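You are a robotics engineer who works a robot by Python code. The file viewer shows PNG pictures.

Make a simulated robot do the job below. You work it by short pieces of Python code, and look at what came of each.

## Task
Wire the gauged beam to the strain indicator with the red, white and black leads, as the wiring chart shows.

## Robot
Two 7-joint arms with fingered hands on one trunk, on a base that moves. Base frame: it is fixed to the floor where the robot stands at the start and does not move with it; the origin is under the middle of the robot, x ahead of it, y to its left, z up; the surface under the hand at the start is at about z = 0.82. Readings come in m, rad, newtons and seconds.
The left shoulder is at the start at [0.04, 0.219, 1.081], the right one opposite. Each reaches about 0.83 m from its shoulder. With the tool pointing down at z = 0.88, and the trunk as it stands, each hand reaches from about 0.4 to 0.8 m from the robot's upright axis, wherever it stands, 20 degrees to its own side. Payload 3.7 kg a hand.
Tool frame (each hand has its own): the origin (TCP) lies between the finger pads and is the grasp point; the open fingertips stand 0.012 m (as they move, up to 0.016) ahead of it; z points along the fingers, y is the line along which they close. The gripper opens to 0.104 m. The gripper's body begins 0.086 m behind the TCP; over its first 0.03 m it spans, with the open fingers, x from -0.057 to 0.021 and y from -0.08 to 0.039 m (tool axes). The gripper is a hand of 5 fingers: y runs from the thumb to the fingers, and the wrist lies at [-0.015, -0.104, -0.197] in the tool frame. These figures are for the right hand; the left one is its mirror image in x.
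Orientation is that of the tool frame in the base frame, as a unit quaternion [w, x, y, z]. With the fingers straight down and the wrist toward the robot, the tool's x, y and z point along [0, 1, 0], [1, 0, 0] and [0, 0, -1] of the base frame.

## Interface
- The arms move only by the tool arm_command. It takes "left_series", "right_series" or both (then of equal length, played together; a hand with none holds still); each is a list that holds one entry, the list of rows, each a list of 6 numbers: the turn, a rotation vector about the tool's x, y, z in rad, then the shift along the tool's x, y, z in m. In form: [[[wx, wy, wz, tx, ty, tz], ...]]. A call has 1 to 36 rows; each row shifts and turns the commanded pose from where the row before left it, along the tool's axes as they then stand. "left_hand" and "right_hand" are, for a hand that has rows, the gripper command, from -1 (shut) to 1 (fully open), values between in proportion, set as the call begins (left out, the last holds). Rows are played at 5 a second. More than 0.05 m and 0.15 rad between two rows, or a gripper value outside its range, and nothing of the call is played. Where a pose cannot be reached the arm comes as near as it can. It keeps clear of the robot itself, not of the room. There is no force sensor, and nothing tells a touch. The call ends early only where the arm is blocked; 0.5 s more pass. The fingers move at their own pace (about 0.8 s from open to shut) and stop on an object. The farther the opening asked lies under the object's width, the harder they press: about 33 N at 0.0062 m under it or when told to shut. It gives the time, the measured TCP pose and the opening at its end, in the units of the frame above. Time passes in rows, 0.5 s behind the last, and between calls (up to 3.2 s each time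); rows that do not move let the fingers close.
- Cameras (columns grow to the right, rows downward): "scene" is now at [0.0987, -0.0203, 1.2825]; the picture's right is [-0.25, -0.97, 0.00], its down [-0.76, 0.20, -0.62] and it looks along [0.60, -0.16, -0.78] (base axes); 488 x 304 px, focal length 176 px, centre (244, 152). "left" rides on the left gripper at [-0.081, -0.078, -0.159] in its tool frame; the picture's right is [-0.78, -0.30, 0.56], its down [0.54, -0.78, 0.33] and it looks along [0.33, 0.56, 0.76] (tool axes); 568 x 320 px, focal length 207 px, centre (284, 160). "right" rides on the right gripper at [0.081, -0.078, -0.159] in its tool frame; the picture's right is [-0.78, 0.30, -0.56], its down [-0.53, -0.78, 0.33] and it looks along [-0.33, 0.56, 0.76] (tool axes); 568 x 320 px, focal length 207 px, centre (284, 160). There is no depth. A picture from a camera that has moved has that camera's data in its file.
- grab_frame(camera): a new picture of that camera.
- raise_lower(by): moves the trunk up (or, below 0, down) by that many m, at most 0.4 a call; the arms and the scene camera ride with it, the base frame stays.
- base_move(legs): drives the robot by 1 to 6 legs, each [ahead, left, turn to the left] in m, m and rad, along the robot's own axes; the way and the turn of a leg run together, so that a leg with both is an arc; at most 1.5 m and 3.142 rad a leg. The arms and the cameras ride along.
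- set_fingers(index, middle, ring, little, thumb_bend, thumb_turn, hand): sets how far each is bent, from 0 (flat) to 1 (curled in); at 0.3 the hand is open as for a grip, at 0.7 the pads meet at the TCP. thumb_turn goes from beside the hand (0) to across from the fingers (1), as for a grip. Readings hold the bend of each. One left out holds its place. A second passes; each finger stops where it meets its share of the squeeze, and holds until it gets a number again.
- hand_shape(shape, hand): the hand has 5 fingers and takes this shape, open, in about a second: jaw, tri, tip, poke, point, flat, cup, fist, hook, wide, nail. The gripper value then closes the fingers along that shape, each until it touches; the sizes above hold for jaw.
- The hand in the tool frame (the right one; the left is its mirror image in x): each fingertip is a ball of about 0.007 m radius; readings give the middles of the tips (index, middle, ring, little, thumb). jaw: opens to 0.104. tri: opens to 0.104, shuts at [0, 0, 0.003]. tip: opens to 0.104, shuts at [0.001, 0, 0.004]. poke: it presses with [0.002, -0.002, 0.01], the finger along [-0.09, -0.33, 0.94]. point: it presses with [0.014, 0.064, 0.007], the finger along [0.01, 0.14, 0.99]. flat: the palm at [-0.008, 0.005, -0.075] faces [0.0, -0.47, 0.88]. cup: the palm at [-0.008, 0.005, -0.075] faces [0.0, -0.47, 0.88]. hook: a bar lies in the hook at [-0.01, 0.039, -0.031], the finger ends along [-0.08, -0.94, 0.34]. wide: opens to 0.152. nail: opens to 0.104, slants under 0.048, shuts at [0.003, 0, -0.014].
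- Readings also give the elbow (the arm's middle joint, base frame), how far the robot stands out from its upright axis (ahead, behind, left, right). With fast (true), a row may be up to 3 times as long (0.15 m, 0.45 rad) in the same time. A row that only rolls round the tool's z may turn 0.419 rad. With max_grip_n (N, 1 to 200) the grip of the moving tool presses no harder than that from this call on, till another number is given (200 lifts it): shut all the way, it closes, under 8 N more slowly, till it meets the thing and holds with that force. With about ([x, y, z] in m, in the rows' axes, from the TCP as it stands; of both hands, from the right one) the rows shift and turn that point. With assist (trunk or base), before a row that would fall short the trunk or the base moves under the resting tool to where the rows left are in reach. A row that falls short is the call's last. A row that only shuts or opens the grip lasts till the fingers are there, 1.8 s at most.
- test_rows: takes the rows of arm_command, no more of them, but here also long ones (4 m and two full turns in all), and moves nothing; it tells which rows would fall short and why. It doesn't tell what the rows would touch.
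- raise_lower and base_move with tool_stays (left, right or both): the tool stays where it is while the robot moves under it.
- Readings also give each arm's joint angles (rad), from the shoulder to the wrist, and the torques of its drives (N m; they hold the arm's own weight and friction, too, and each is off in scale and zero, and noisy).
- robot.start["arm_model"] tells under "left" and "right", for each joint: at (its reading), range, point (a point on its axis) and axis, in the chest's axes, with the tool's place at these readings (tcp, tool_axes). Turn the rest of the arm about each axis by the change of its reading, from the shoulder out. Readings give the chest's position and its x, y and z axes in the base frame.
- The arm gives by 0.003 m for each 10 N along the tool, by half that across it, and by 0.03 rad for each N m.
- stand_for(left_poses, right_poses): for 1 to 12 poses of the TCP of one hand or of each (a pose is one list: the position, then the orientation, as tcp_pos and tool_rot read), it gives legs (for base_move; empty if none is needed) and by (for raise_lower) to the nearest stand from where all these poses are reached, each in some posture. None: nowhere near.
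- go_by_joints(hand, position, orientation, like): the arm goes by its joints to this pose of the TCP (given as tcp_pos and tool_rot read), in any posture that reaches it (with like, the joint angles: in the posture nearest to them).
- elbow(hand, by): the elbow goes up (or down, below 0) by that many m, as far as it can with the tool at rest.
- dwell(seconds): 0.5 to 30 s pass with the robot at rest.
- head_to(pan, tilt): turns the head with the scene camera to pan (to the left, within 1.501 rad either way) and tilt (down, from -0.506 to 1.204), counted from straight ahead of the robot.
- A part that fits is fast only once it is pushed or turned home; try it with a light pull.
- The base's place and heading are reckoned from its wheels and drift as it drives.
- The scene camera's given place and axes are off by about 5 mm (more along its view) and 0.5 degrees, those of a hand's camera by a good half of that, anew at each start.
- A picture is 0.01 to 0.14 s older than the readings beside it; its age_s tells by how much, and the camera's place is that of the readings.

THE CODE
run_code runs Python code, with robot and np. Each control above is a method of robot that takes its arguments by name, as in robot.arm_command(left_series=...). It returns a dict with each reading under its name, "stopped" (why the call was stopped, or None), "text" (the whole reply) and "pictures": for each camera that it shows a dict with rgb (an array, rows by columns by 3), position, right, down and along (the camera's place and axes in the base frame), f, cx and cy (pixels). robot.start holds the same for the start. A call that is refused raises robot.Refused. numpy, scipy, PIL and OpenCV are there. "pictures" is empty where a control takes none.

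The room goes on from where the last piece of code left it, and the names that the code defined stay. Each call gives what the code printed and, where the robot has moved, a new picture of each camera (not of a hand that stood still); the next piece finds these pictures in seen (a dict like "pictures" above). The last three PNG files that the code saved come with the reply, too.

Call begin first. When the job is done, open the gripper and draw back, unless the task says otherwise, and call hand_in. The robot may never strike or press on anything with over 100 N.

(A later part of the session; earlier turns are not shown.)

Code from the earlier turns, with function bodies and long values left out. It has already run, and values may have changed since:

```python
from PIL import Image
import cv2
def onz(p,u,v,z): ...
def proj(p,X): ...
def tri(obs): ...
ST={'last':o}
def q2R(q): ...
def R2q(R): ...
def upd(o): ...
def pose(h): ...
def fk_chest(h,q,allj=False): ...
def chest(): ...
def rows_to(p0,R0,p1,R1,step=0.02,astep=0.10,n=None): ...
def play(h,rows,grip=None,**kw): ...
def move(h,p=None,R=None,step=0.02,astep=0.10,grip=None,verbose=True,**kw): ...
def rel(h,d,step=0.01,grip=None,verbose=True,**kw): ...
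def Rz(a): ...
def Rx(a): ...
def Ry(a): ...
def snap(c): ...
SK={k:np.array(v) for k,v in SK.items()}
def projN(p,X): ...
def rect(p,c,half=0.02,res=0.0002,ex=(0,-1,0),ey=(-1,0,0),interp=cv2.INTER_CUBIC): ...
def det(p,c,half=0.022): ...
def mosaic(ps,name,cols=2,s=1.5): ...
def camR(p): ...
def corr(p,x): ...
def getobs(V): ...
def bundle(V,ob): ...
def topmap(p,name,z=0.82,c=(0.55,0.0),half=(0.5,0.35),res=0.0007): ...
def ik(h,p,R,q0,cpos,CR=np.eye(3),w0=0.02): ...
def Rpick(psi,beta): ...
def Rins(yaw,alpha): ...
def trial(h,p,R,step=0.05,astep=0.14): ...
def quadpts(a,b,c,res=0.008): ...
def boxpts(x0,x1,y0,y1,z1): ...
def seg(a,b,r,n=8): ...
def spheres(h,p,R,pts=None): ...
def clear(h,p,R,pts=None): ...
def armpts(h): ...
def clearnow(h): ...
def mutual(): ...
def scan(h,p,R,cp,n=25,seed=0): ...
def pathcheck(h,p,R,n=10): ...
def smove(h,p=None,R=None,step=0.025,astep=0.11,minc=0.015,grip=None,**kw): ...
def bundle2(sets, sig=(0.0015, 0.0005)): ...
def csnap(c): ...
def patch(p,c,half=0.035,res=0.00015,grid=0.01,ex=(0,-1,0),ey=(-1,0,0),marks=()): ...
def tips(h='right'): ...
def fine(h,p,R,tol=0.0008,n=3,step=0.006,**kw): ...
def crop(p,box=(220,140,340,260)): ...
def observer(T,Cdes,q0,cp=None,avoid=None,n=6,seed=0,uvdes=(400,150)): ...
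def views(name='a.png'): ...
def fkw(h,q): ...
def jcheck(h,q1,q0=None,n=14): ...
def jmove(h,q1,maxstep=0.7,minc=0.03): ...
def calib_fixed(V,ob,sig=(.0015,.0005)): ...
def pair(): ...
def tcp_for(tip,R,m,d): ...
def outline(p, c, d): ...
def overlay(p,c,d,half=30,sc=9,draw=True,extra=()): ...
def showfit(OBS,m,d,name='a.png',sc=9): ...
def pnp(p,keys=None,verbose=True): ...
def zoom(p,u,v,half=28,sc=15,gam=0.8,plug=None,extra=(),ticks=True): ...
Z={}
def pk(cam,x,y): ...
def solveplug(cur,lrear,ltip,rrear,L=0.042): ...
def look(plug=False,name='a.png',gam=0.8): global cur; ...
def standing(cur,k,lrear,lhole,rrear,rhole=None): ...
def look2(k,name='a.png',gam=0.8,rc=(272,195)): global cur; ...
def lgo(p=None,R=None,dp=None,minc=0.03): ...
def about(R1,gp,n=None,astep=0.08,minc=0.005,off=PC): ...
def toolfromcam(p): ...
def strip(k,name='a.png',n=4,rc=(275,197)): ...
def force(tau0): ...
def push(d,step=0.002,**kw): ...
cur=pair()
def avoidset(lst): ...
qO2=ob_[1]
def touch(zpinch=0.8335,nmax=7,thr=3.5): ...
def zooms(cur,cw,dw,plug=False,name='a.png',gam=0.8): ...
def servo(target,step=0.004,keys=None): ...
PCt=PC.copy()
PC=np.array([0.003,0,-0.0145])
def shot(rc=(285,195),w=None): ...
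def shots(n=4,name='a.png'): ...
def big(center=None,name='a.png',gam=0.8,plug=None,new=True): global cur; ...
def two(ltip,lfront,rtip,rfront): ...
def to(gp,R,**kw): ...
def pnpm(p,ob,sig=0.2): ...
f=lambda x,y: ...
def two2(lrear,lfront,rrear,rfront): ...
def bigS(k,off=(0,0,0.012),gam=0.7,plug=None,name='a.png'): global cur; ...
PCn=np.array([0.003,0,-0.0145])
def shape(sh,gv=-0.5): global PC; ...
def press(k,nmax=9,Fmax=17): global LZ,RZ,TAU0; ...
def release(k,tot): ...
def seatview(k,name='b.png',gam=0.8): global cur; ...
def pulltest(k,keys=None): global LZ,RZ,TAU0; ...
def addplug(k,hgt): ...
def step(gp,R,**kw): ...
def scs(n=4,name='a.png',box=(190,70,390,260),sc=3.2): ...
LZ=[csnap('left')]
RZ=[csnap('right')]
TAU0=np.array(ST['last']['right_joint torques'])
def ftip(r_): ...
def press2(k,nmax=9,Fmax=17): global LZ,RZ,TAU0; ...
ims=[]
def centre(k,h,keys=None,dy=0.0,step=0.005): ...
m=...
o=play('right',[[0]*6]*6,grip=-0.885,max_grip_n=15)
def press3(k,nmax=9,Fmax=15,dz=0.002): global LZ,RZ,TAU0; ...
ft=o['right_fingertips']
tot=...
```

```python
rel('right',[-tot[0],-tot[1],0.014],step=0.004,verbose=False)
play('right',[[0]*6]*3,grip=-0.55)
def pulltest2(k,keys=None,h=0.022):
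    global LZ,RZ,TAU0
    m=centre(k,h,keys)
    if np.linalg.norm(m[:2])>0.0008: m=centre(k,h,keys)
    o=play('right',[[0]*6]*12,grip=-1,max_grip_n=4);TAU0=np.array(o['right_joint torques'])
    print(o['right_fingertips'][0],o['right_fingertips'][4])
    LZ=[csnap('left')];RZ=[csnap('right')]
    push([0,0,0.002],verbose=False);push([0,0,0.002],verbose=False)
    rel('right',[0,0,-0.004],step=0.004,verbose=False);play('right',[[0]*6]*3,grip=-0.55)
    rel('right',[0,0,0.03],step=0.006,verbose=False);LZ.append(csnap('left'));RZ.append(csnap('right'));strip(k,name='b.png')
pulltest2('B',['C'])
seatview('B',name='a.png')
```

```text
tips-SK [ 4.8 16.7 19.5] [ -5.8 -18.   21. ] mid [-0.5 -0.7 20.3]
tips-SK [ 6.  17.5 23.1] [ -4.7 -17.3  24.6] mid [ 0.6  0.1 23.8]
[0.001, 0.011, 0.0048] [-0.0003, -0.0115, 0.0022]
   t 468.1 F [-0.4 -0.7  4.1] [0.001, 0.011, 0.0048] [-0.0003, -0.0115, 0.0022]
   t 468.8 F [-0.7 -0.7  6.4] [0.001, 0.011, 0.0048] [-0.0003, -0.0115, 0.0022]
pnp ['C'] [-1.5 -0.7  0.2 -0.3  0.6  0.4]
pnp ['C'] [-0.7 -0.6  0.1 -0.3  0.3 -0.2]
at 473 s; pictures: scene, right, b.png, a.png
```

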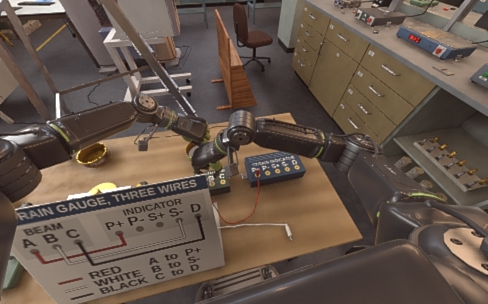

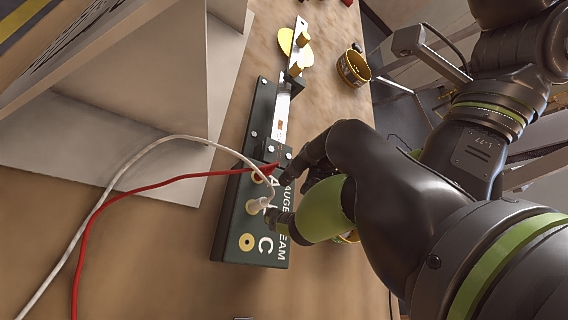

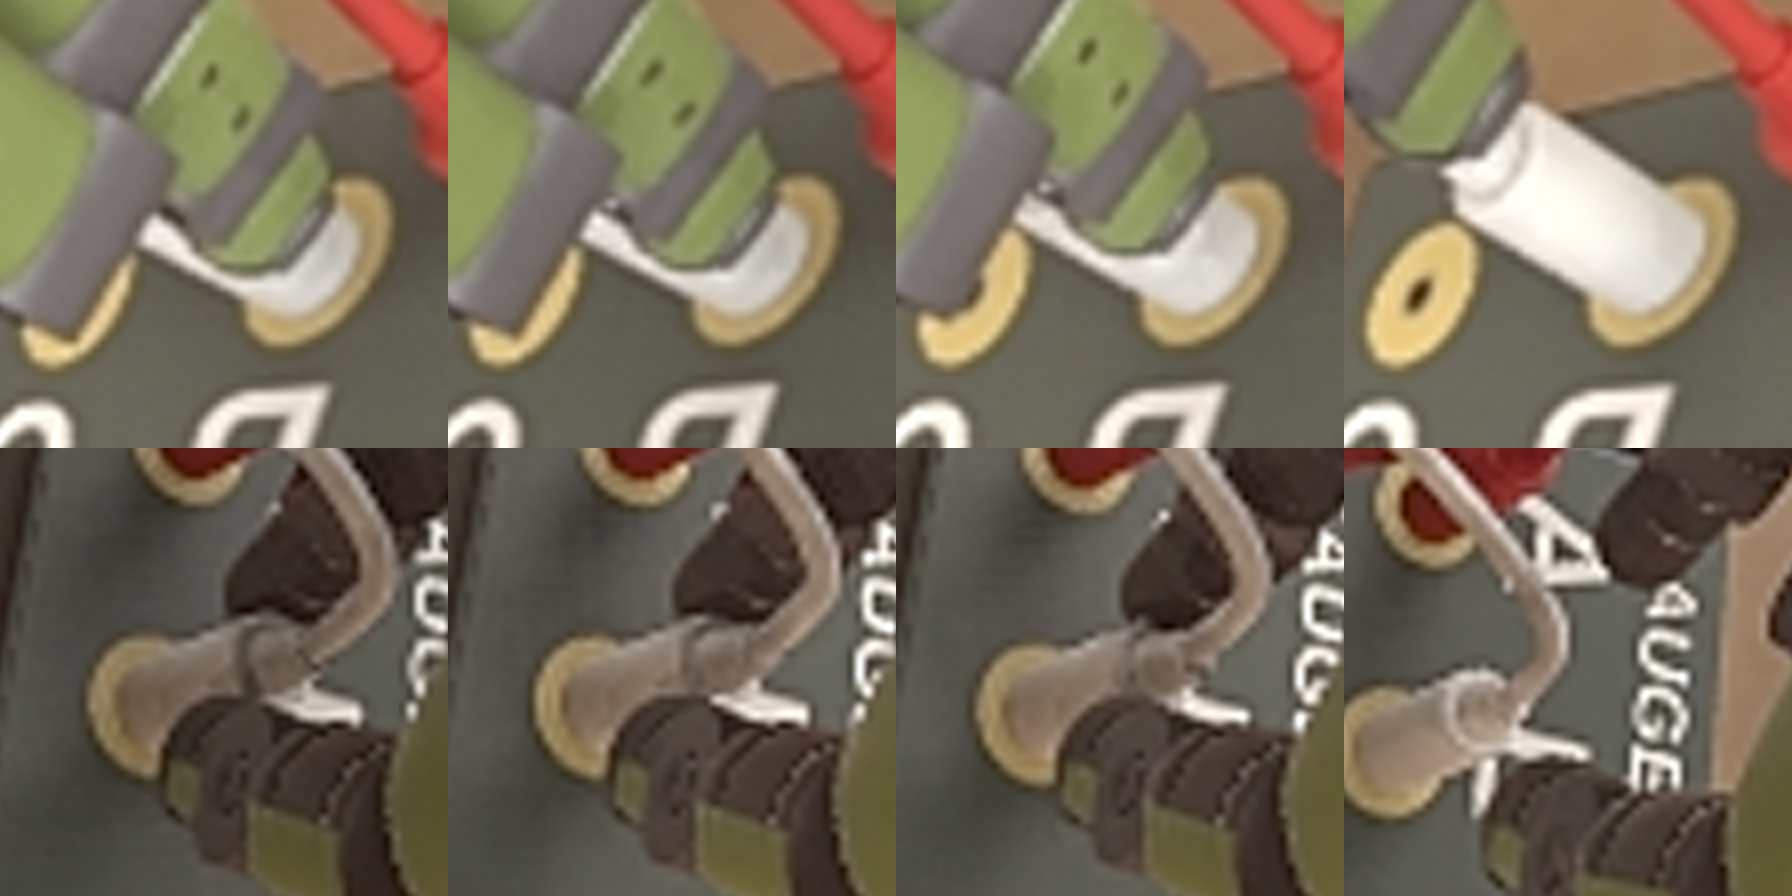

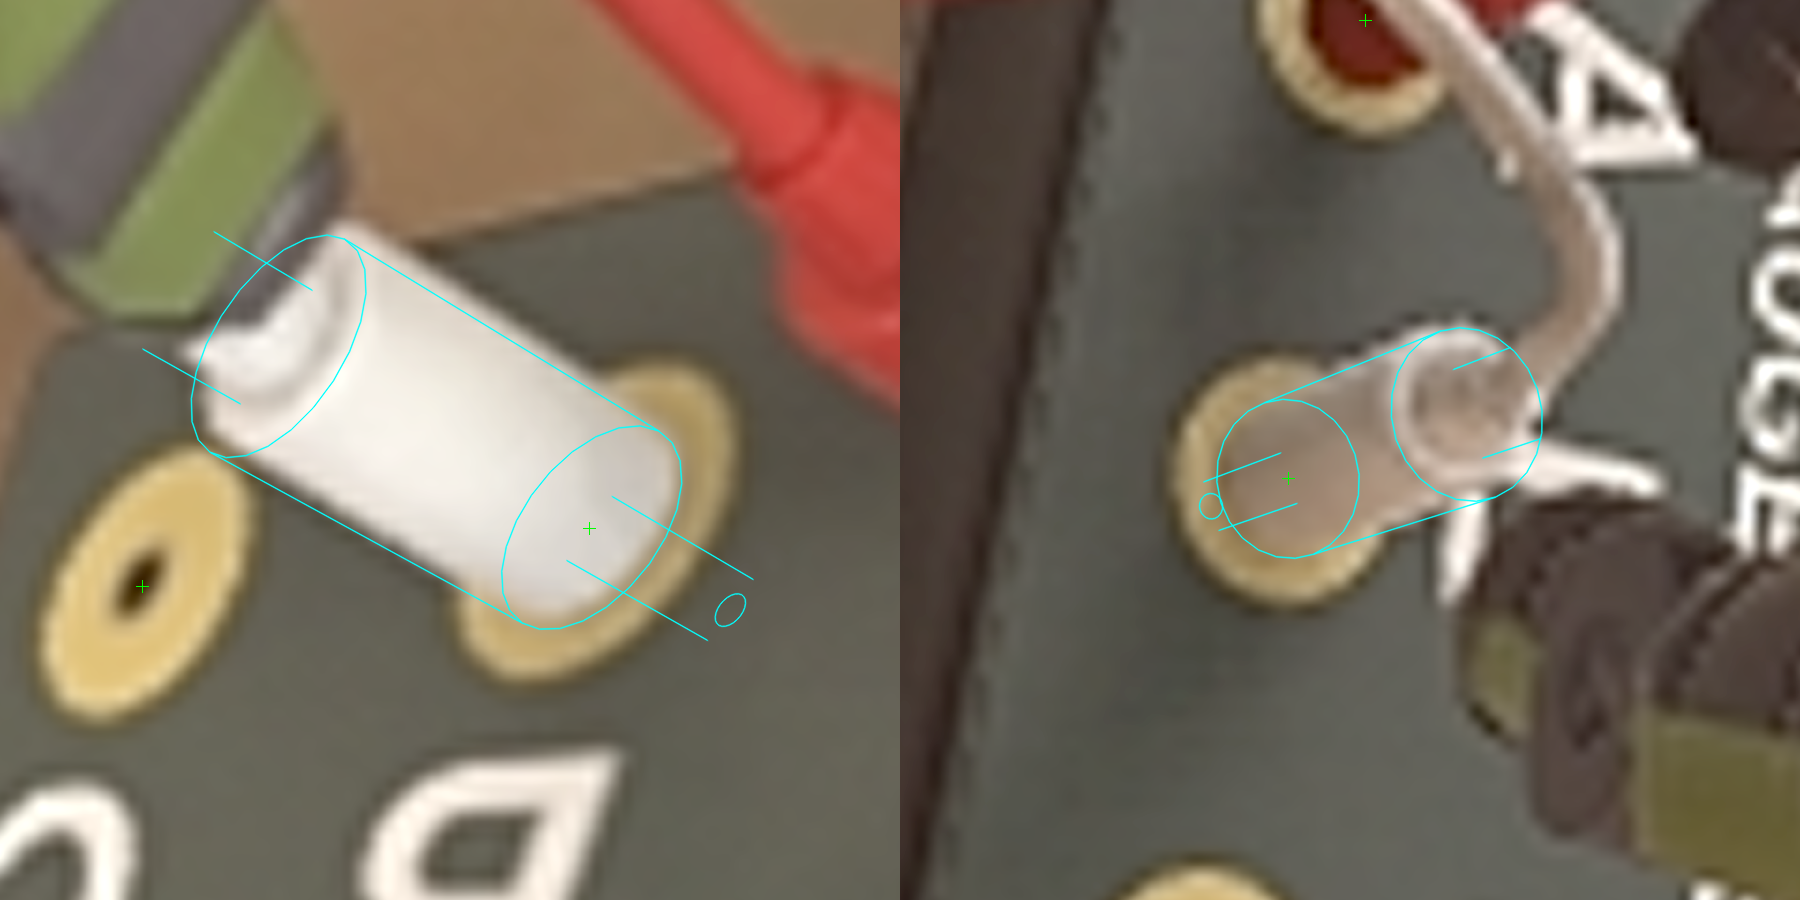

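```python
addplug('B',0.045)
p,R=pose('right');rel('right',-R[:,0]*0.02+[0,-0.01,0.02],step=0.01)
ok=to([0.50,-0.12,1.0],Rins(80,0))
sc=snap('scene');topmap(sc,'a.png',z=0.826,c=(0.45,-0.15),half=(0.35,0.25),res=0.0005)
c,CR=chest()
for bg in (0,-20):
    R=Rpick(5,bg);p=np.array([0.30,-0.22,0.827])-R@PCn
    q,e,pts,mg=ik('right',p,R,np.array(ST['last']['right_joint angles']),c,CR);print('pick',bg,np.round(q,2),round(e,4),round(mg,2),{k:v for k,v in clear('right',p,R,pts).items() if v[0]<0.06})
for psi in (0,15,30,45,60):
    R=Rpick(psi,70);p=SK['S-']+[0,0,0.022]-R@PCn
    q,e,pts,mg=ik('right',p,R,np.array([0.3,0.6,-0.5,1.8,1.8,-0.8,-2.4]),c,CR);print('ins',psi,np.round(q,2),round(e,4),round(mg,2),{k:v for k,v in clear('right',p,R,pts).items() if v[0]<0.06})
```

```text
right at [ 0.5254 -0.0066  0.9497] moved mm [ 19.2 -16.6  20.3] w 0.0216
right at [ 0.499  -0.1211  1.0015] err mm [-1.5 -1.  -2. ] ang 0.0074 w 0.0216 q [1.045, 0.892, -0.99, 2.033, 1.587, -1.241, -0.393]
pick 0 [ 0.53  1.4  -1.36  2.26  1.51 -0.64 -1.08] 0.0006 0.26 {'table': (0.016, 7)}
pick -20 [ 0.54  1.24 -1.23  2.06  1.76 -1.02 -1.03] 0.0004 0.45 {'table': (0.008, 7)}
ins 0 [-0.5   0.64  0.16  2.07  1.67 -0.57 -2.46] 0.0003 0.44 {'ind': (0.019, 8), 'table': (0.024, 0)}
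ins 15 [-0.38  0.69  0.18  1.92  1.92 -0.88 -2.69] 0.0003 0.31 {'ind': (0.018, 8), 'table': (0.024, 0)}
ins 30 [-0.23  0.79  0.08  1.75  2.08 -1.14 -2.84] 0.0003 0.16 {'ind': (0.018, 8), 'table': (0.024, 0)}
ins 45 [-0.    0.87 -0.11  1.56  2.17 -1.38 -2.97] 0.0003 0.03 {'ind': (0.018, 8), 'table': (0.024, 0)}
ins 60 [ 0.21  0.69 -0.04  1.36  1.97 -1.82 -2.98] 0.001 0.02 {'ind': (0.018, 8)}
at 476 s; pictures: scene, right, a.png
```

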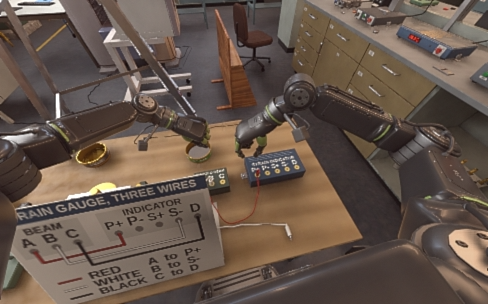

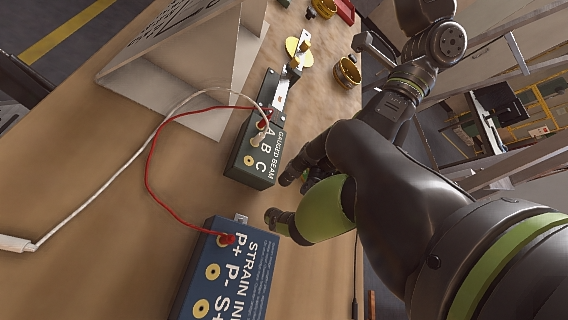

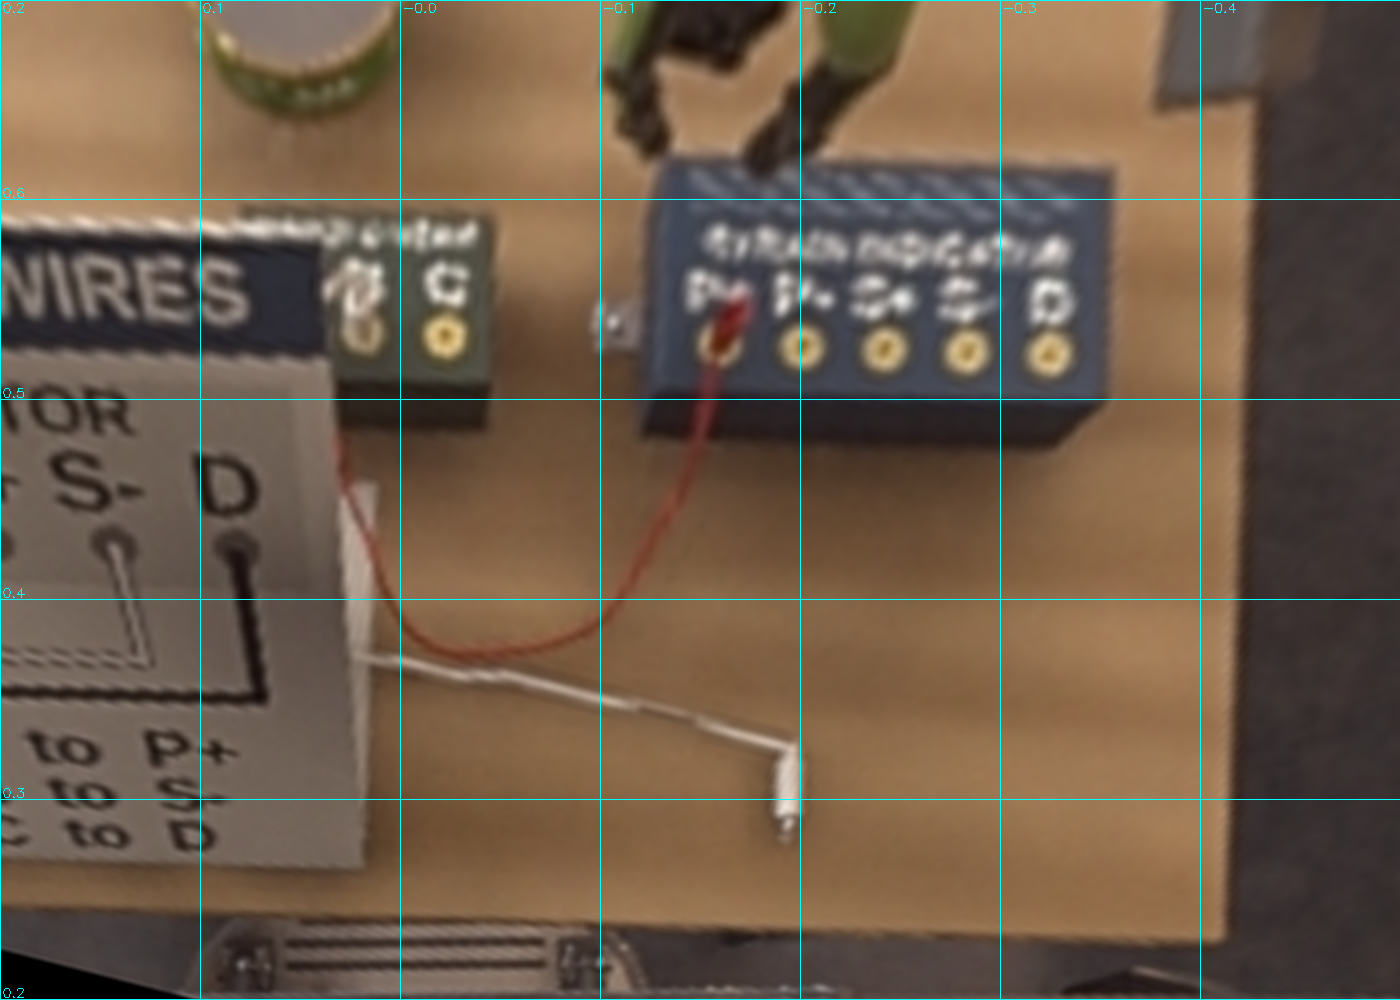

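```python
Rp=Rpick(-2,-20)
ok=to([0.38,-0.19,0.97],Rpick(-5,-10))
shape('nail',-0.55)
ok=to([0.307,-0.194,0.875],Rp)
r_=csnap('right');rv=r_
im=patch(r_,[0.305,-0.194,0.826],half=0.04,res=0.0001)
Image.fromarray(im).save('a.png')
ql=np.array(ST['last']['left_joint angles'])
av=avoidset([(SK['S-']+[0,0,h]-R@PCn,R) for R in (Rpick(10,70),Rpick(25,70)) for h in (0.022,0.08)]+[(SK['S-']+[0,0,0.04]-Rins(y,0)@PCt,Rins(y,0)) for y in (30,60)])
ob_=observer(SK['S-']+[0,0,0.01],np.array([0.56,-0.08,1.0]),qO2,avoid=av,n=4)
```

```text
right at [ 0.3837 -0.1879  0.9748] err mm [2.6 2.2 1.4] ang 0.0064 w 0.0216 q [0.822, 1.258, -0.934, 2.26, 1.84, -1.182, -0.583]
right at [ 0.3038 -0.1935  0.8601] err mm [-1.1  0.4 -0.2] ang 0.0039 w 0.0234 q [0.562, 1.271, -1.152, 2.204, 1.737, -0.998, -0.778]
cost 1.58 q [ 1.55 -0.13 -1.98  0.96  2.67 -0.48 -1.89] tcp [ 0.63  -0.231  0.952] cam [ 0.541 -0.074  1.024] uv [361.  58.] dist 0.246 elb [0.45 0.16 1.2 ] {'chart': 0.055, 'beam': 0.135, 'ind': 0.104, 'sieve': 0.178, 'stuff': 0.275, 'plugA': 0.13, 'plugP+': 0.127, 'plugB': 0.116, 'table': 0.15}
cost 1.58 q [ 1.55 -0.13 -1.98  0.96  2.67 -0.48 -1.89] tcp [ 0.63  -0.231  0.952] cam [ 0.541 -0.074  1.024] uv [361.  58.] dist 0.246 elb [0.45 0.16 1.2 ] {'chart': 0.055, 'beam': 0.135, 'ind': 0.104, 'sieve': 0.178, 'stuff': 0.275, 'plugA': 0.13, 'plugP+': 0.127, 'plugB': 0.116, 'table': 0.15}
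at 483 s; pictures: scene, right, a.png
```

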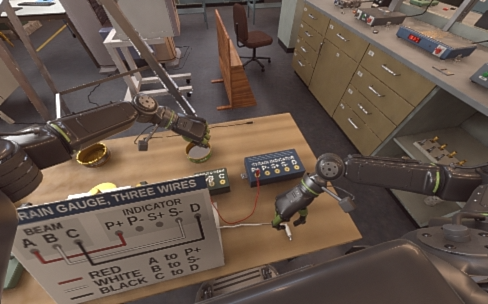

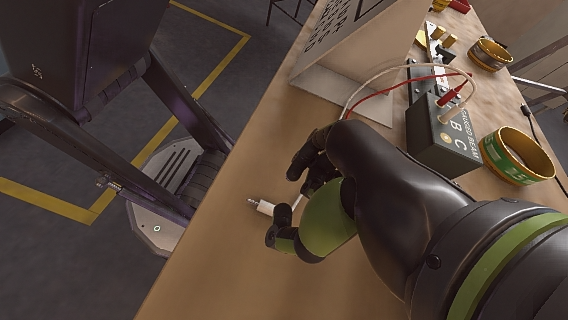

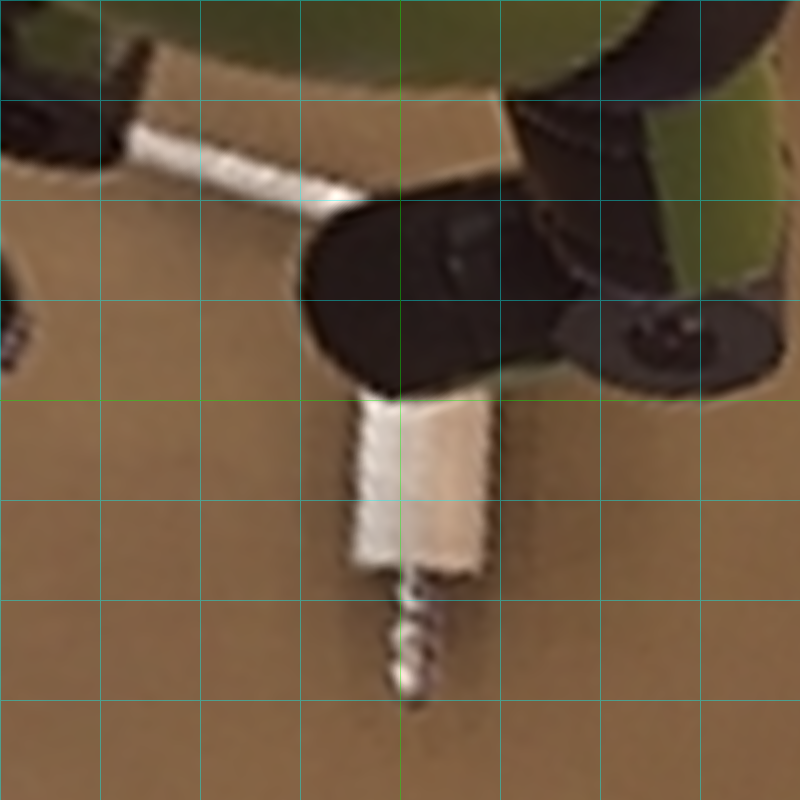

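```python
qO4=ob_[1].copy();print(jcheck('left',qO4))
ok=jmove('left',qO4,maxstep=0.3,minc=0.025)
G=np.array([0.3025,-0.1966,0.827]);Rp=Rpick(-3,-20)
ok=to(G+[0,0,0.018],Rp,minc=0.005,step=0.012)
r_=csnap('right');p,R=pose('right');print(p+R@PC)
pl=(np.array([0.302,-0.1966,0.826]),np.array([np.cos(np.radians(177)),np.sin(np.radians(177)),0]))
a,Z['r']=zoom(r_,*proj(r_,pl[0]),half=40,sc=11,plug=pl)
Image.fromarray(a).save('a.png')
```

```text
{'chart': (0.031, 16, np.float64(0.0)), 'beam': (0.108, 7, np.float64(0.0)), 'ind': (0.102, 7, np.float64(0.43)), 'sieve': (0.096, 8, np.float64(0.0)), 'stuff': (0.164, 0, np.float64(0.0)), 'plugA': (0.1, 0, np.float64(0.57)), 'plugP+': (0.125, 5, np.float64(0.86)), 'plugB': (0.105, 0, np.float64(0.71)), 'table': (0.135, 8, np.float64(0.0)), 'other': (0.153, 0, np.float64(1.0))}
t 0.50 time 484.9 dq 0.16 [0.6493, -0.1191, 0.9392] [0.4531, 0.2453, 1.1757] chart 0.029
t 1.00 time 486.1 dq 0.38 [0.6298, -0.2313, 0.9485] [0.4499, 0.1689, 1.1708] chart 0.025
[1.436, -0.099, -1.765, 0.951, 2.281, -0.567, -1.71]
right at [ 0.3018 -0.1974  0.828 ] err mm [ 1.4 -0.9 -2.3] ang 0.0035 w 0.0234 q [0.508, 1.25, -1.176, 2.15, 1.7, -0.942, -0.822]
   near: {'table': (0.023, 7)}
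[ 0.3039 -0.1975  0.8427]
at 487 s; pictures: scene, right, left, a.png
```

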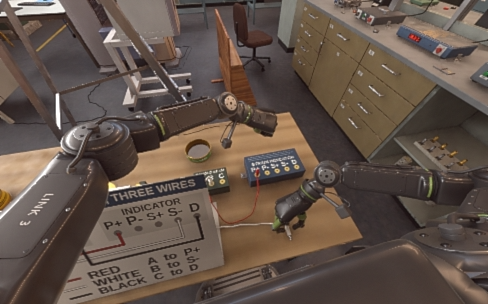

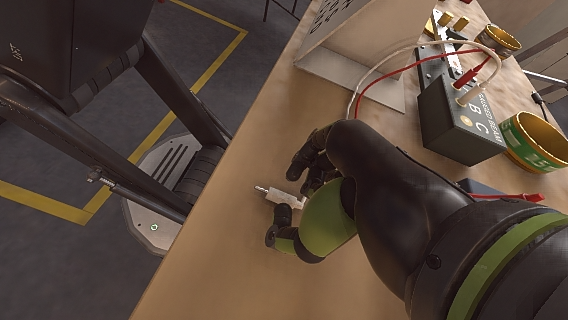

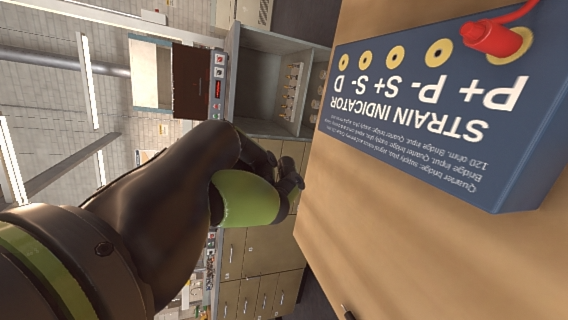

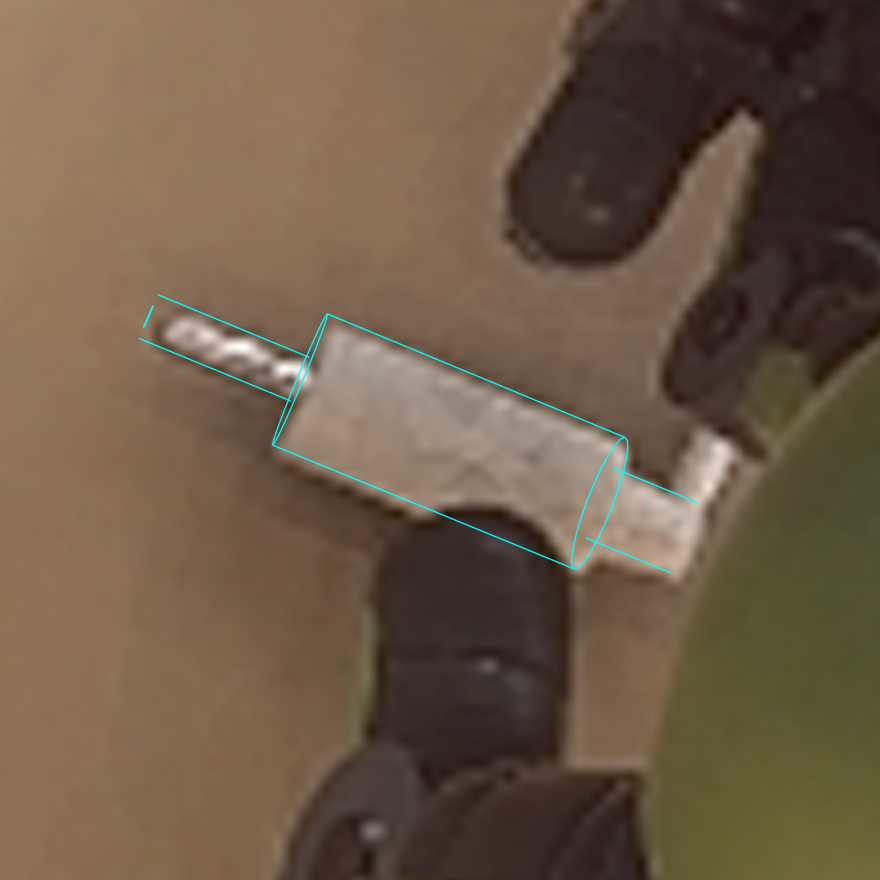

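```python
o=upd(robot.elbow(hand='left',by=0.035));print(o['left_elbow'],o['left_joint angles'],clearnow('left')['chart'],o['chest position'])
p,R=pose('right');g=p+R@PC
rel('right',[G[0]-0.0005-g[0],G[1]-g[1],-0.006],step=0.004)
touch(zpinch=0.831,nmax=5,thr=3.0)
IM=[];shot(rc=(285,195))
rel('right',[0,0,0.0005],verbose=False)
o=play('right',[[0]*6]*18,grip=-1,max_grip_n=5)
shot(rc=(285,195))
rel('right',[0,0,0.009],step=0.004);shot(rc=(285,195))
o=play('right',[[0]*6]*3,grip=-1,max_grip_n=7)
rel('right',[0.002,0,0.02],step=0.007);shot(rc=(285,195))
mosaic([zoom(a[2],285,192,30,10)[0] for a in IM[-4:]],'a.png',2,1)
```

```text
[0.4481, 0.1595, 1.2032] [1.539, -0.133, -1.983, 0.951, 2.67, -0.489, -1.906] (0.051, 15) [0.1009, -0.0021, 1.2194]
right at [ 0.2993 -0.1964  0.8236] moved mm [-2.9  0.6 -4.3] w 0.0234
  touch 0 pinch [ 0.3002 -0.1954  0.8314] F [ 0.1 -0.3  1.3]
  touch 1 pinch [ 0.2998 -0.197   0.8292] F [-0.  -0.8  2.4]
  touch 2 pinch [ 0.3003 -0.1965  0.8288] F [ 0.5 -0.5 -1.3]
  touch 3 pinch [ 0.3008 -0.1972  0.8285] F [-0.3  2.5 -7.5]
t 491.9 w 0.0237 [0.0024, 0.0188, -0.0151] [0.0024, -0.0187, -0.0148]
t 496.1 w 0.0082 [0.0047, 0.0104, -0.0142] [0.0028, -0.0133, -0.0154]
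right at [ 0.2988 -0.1968  0.8195] moved mm [ 0.6 -0.3  7.1] w 0.0074
t 497.2 w 0.0074 [0.0029, 0.0094, -0.0141] [0.0034, -0.0129, -0.0151]
right at [ 0.3021 -0.1969  0.8379] moved mm [ 3.5 -0.3 18.8] w 0.0077
t 498.8 w 0.0077 [0.0029, 0.0094, -0.0141] [0.0034, -0.0129, -0.0151]
at 499 s; pictures: scene, right, a.png
```

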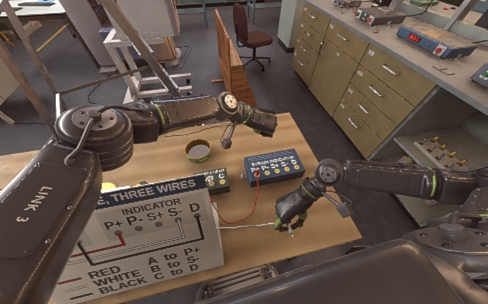

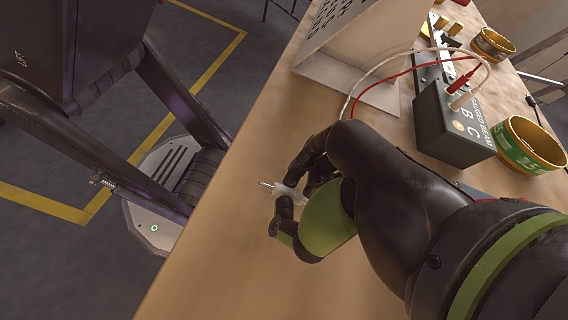

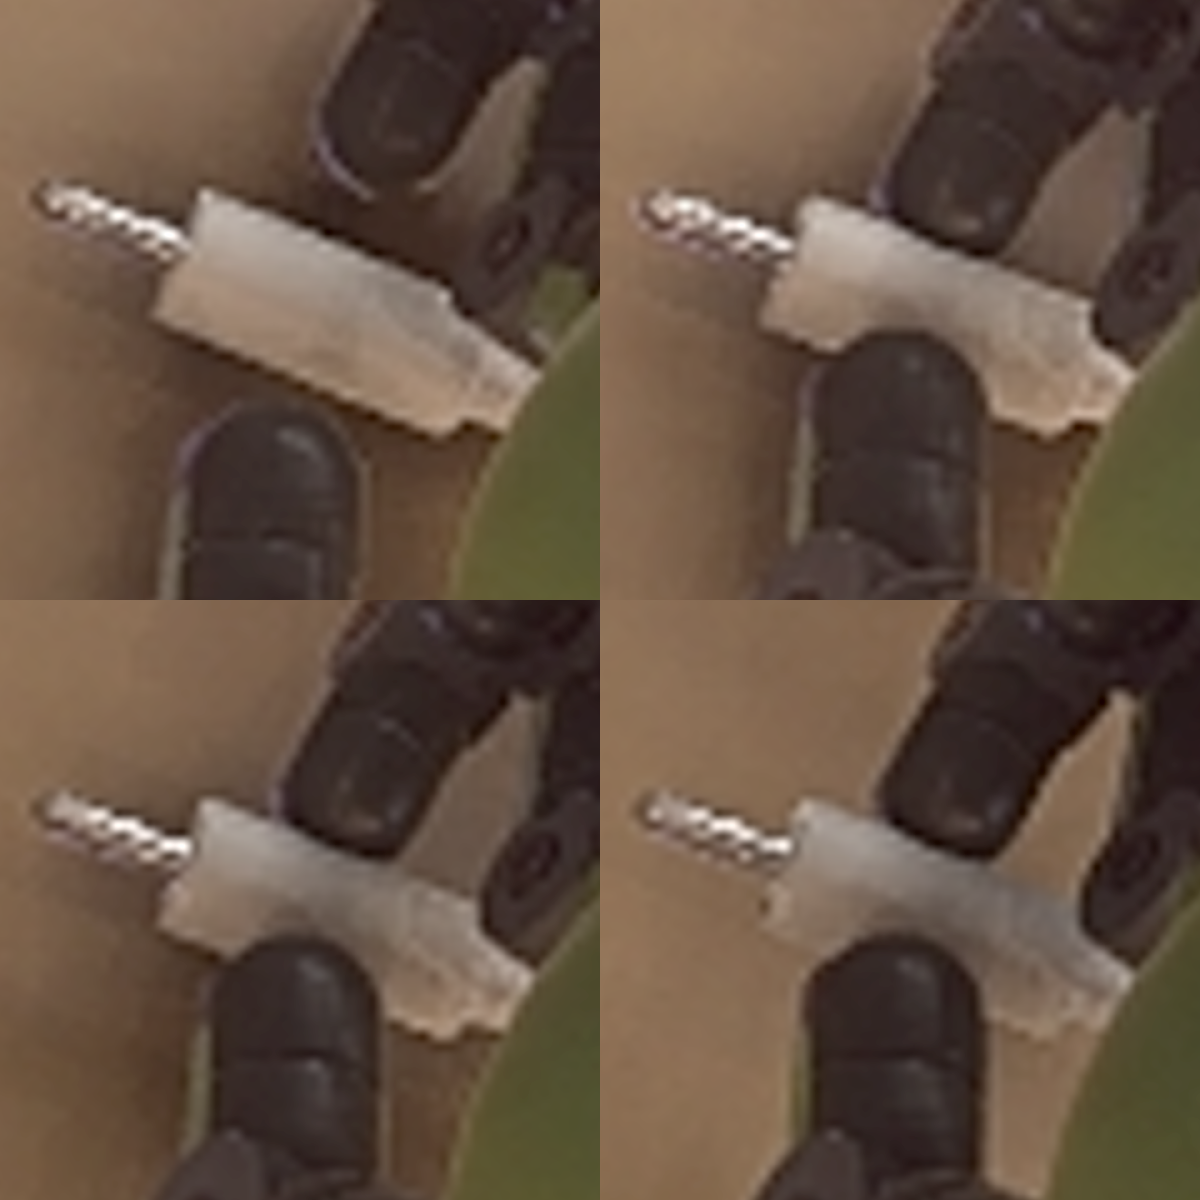

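```python
SC=[snap('scene')]
ok=step([0.335,-0.205,0.91],Rpick(0,-5),step=0.015,astep=0.08)
if ok: ok=step([0.40,-0.235,0.95],Rpick(8,32),step=0.015,astep=0.09)
if ok: ok=step([0.47,-0.26,0.95],Rpick(15,62),step=0.015,astep=0.09)
scs(3)
mosaic([zoom(a[2],285,192,30,10)[0] for a in IM[-3:]],'b.png',3,1)
```

```text
right at [ 0.3361 -0.2051  0.8988] err mm [-0.6 -0.1  3.5] ang 0.0086 w 0.0077 q [0.597, 1.396, -1.061, 2.342, 1.681, -0.916, -0.836]
t 500.2 w 0.0077 [0.0029, 0.0094, -0.0141] [0.0034, -0.0129, -0.0151]
right at [ 0.4086 -0.2337  0.9373] err mm [-1.5 -0.1 -2. ] ang 0.0049 w 0.0077 q [0.543, 1.651, -1.061, 2.414, 1.676, -0.414, -1.4]
t 502.2 w 0.0077 [0.0029, 0.0094, -0.0141] [0.0034, -0.0129, -0.0151]
NOT MOVED right hand would fall short: row 4 (row 4: joint 5, 7 at its end (1 is at the shoulder); short by 0.016 m and 0.122 rad; another posture of the arm reaches the last pose; with assist the robot looks for a place from which the rows are in reach)
right fingertips at the last pose, as now bent (base frame): [[0.469, -0.25, 0.95], [0.443, -0.27, 0.98], [0.444, -0.272, 0.998], [0.446, -0.273, 1.011], [0.474, -0.272, 0.951]]
t 502.2 w 0.0077 [0.0029, 0.0094, -0.0141] [0.0034, -0.0129, -0.0151]
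at 502 s; pictures: scene, right, a.png, b.png
```

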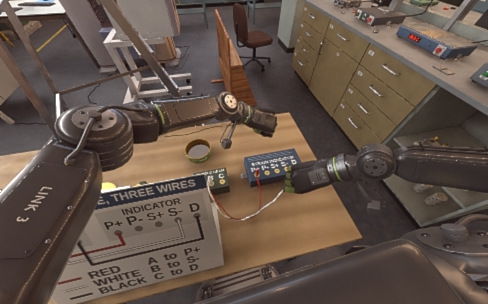

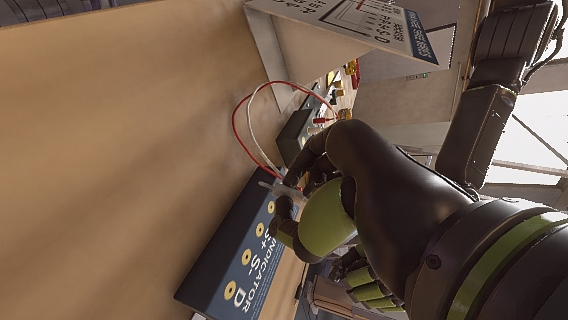

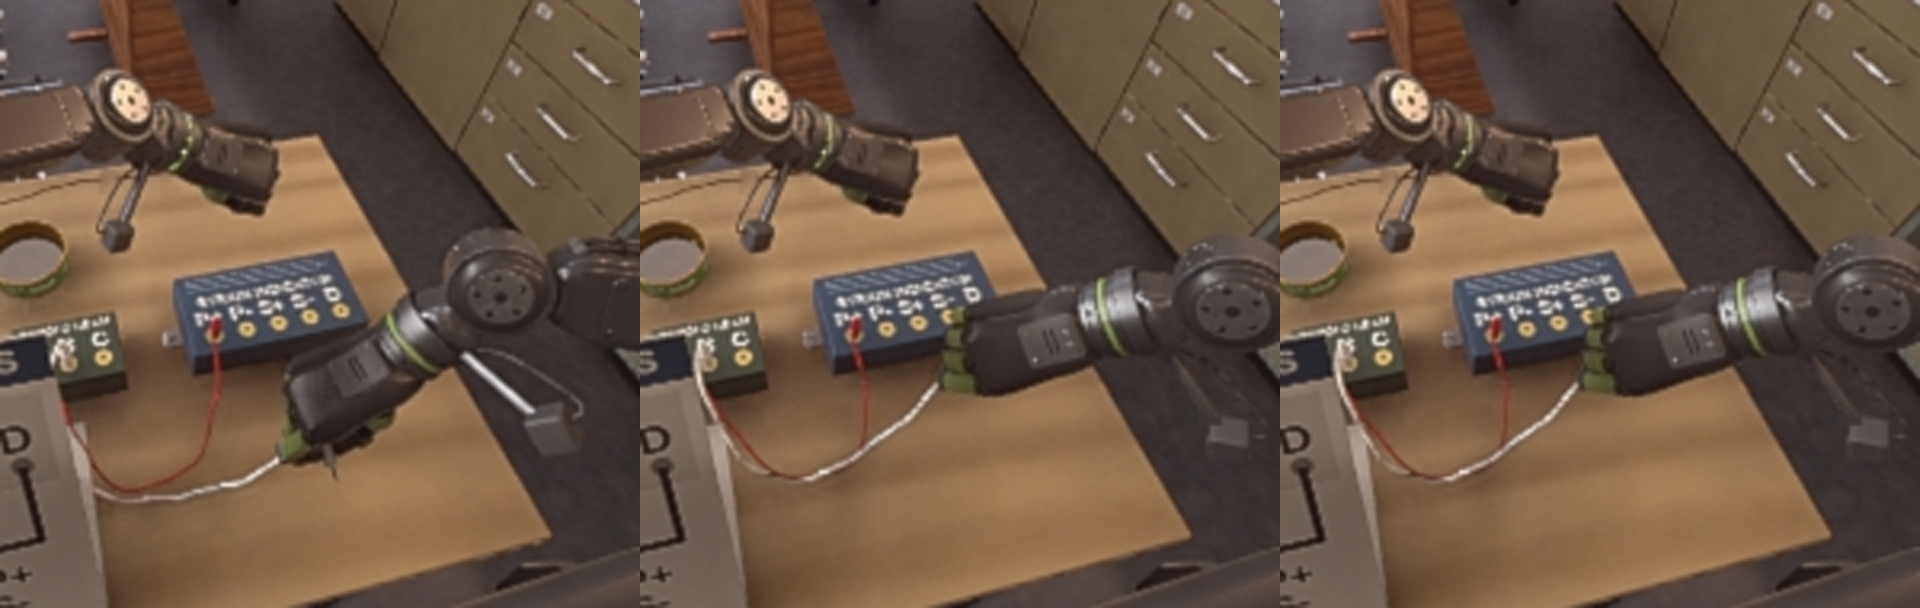

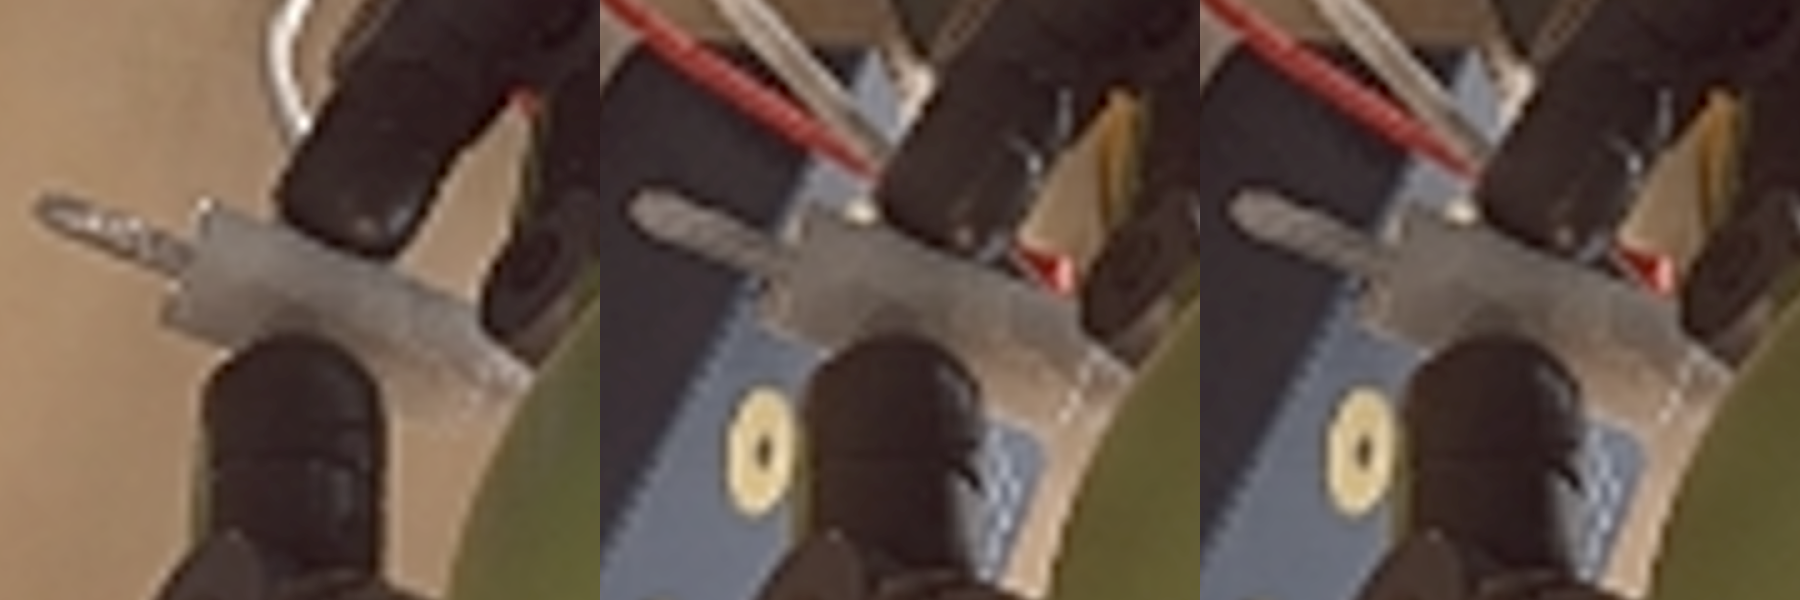

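```python
print(ST['last']['right_elbow'])
o=upd(robot.elbow(hand='right',by=-0.15));print(o['right_elbow'],o['right_joint angles'],clearnow('right'))
shot(rc=(285,192))
for psi,b in ((15,62),(25,62),(25,70),(35,70)):
    R=Rpick(psi,b);print(psi,b);trial('right',np.array([0.485,-0.265,0.94])-R@PC,R)
```

```text
[0.1398, -0.536, 1.2306]
[0.1266, -0.5355, 1.2054] [0.962, 1.679, -1.361, 2.449, 1.728, -0.511, -1.379] {'chart': (0.21, 7), 'beam': (0.198, 7), 'ind': (0.113, 7), 'sieve': (0.317, 7), 'stuff': (0.503, 7), 'plugA': (0.264, 7), 'plugP+': (0.116, 7), 'plugB': (0.233, 7), 'table': (0.141, 7)}
t 504.7 w 0.0077 [0.0029, 0.0094, -0.0141] [0.0034, -0.0129, -0.0151]
15 62
right hand would fall short: row 4 (row 4: joint 5, 7 at its end (1 is at the shoulder); short by 0.008 m and 0.052 rad; another posture of the arm reaches the last pose; with assist the robot looks for a place from which the rows are in reach)
right fingertips at the last pose, as now bent (base frame): [[0.484, -0.255, 0.941], [0.458, -0.275, 0.97], [0.459, -0.277, 0.988], [0.461, -0.278, 1.001], [0.489, -0.277, 0.941]]
25 62
every row is in reach
right fingertips at the last pose, as now bent (base frame): [[0.482, -0.255, 0.941], [0.46, -0.28, 0.97], [0.462, -0.281, 0.988], [0.464, -0.283, 1.001], [0.491, -0.277, 0.941]]
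25 70
right hand would fall short: row 5, 6 (row 5: joint 5, 7 at its end (1 is at the shoulder); short by 0.01 m and 0.105 rad; another posture of the arm reaches the last pose; with assist the robot looks for a place from which the rows are in reach)
right fingertips at the last pose, as now bent (base frame): [[0.482, -0.255, 0.941], [0.457, -0.281, 0.966], [0.456, -0.284, 0.983], [0.456, -0.286, 0.996], [0.491, -0.277, 0.941]]
35 70
right hand would fall short: row 5, 6 (row 5: joint 5, 7 at its end (1 is at the shoulder); short by 0.01 m and 0.105 rad; another posture of the arm reaches the last pose; with assist the robot looks for a place from which the rows are in reach)
right fingertips at the last pose, as now bent (base frame): [[0.48, -0.256, 0.941], [0.46, -0.286, 0.966], [0.46, -0.289, 0.983], [0.46, -0.291, 0.996], [0.493, -0.276, 0.941]]
at 505 s; pictures: scene
```

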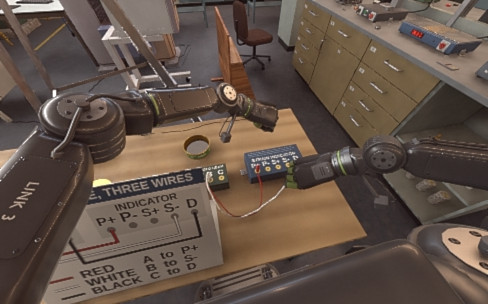

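```python
print(ST['last']['text']);print(clearnow('left'))
l_=csnap('left');r_=csnap('right');sc=snap('scene')
Image.fromarray(cv2.resize(sc['rgb'],None,fx=3,fy=3,interpolation=cv2.INTER_CUBIC)).save('a.png')
Image.fromarray(cv2.resize(r_['rgb'],None,fx=3,fy=3,interpolation=cv2.INTER_CUBIC)).save('b.png')
```

```text
time: 504.7
left_tcp_pos: [0.6286, -0.2316, 0.9482]
left_tool_rot: [0.131, 0.917, -0.248, 0.283]
left_grip_width: 0.0
left_shape: fist
left_bend: [1.0, 1.0, 1.0, 1.0, 0.85, 0.84]
left_fingertips: [[-0.0064, -0.005, -0.0569], [0.0098, -0.0073, -0.057], [0.0258, -0.0093, -0.0638], [0.0374, -0.01, -0.0668], [-0.0198, 0.0183, -0.0193]]
left_joint angles: [1.609, -0.126, -1.998, 0.988, 2.71, -0.496, -1.876]
left_joint torques: [17.56, 1.33, 6.16, -2.59, 0.42, 0.4, 0.1]
left_elbow: [0.4493, 0.1625, 1.1989]
right_tcp_pos: [0.4086, -0.2336, 0.9369]
right_tool_rot: [0.273, -0.069, 0.959, 0.018]
right_grip_width: 0.0077
right_shape: nail
right_bend: [0.74, 0.97, 0.99, 1.0, 0.5, 1.0]
right_fingertips: [[0.0029, 0.0094, -0.0141], [-0.0092, -0.003, -0.0543], [-0.0242, -0.0054, -0.0616], [-0.0367, -0.0068, -0.0672], [0.0034, -0.0129, -0.0151]]
right_joint angles: [0.962, 1.679, -1.361, 2.449, 1.728, -0.511, -1.379]
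right_joint torques: [1.11, 4.13, 4.72, 2.57, 0.17, 1.02, -0.16]
right_elbow: [0.1266, -0.5355, 1.2054]
right hand out of reach, approached as far as the arm can: row 1
trunk travel left (down, up): [-0.458, 0.013]
robot x, y, heading: [0.0968, -0.0011, 0.001]
stands out: [0.563, 0.322, 0.277, 0.607]
chest position: [0.0995, -0.0028, 1.1928]
chest axes: [[1.0, -0.0008, -0.0019], [0.0008, 1.0, 0.0023], [0.0019, -0.0023, 1.0]]
head pan, tilt: [-0.251, 0.901]
{'chart': (0.043, 15), 'beam': (0.132, 0), 'ind': (0.101, 8), 'sieve': (0.176, 0), 'stuff': (0.266, 15), 'plugA': (0.128, 0), 'plugP+': (0.124, 5), 'plugB': (0.113, 0), 'table': (0.147, 8)}
at 505 s; pictures: a.png, b.png
```

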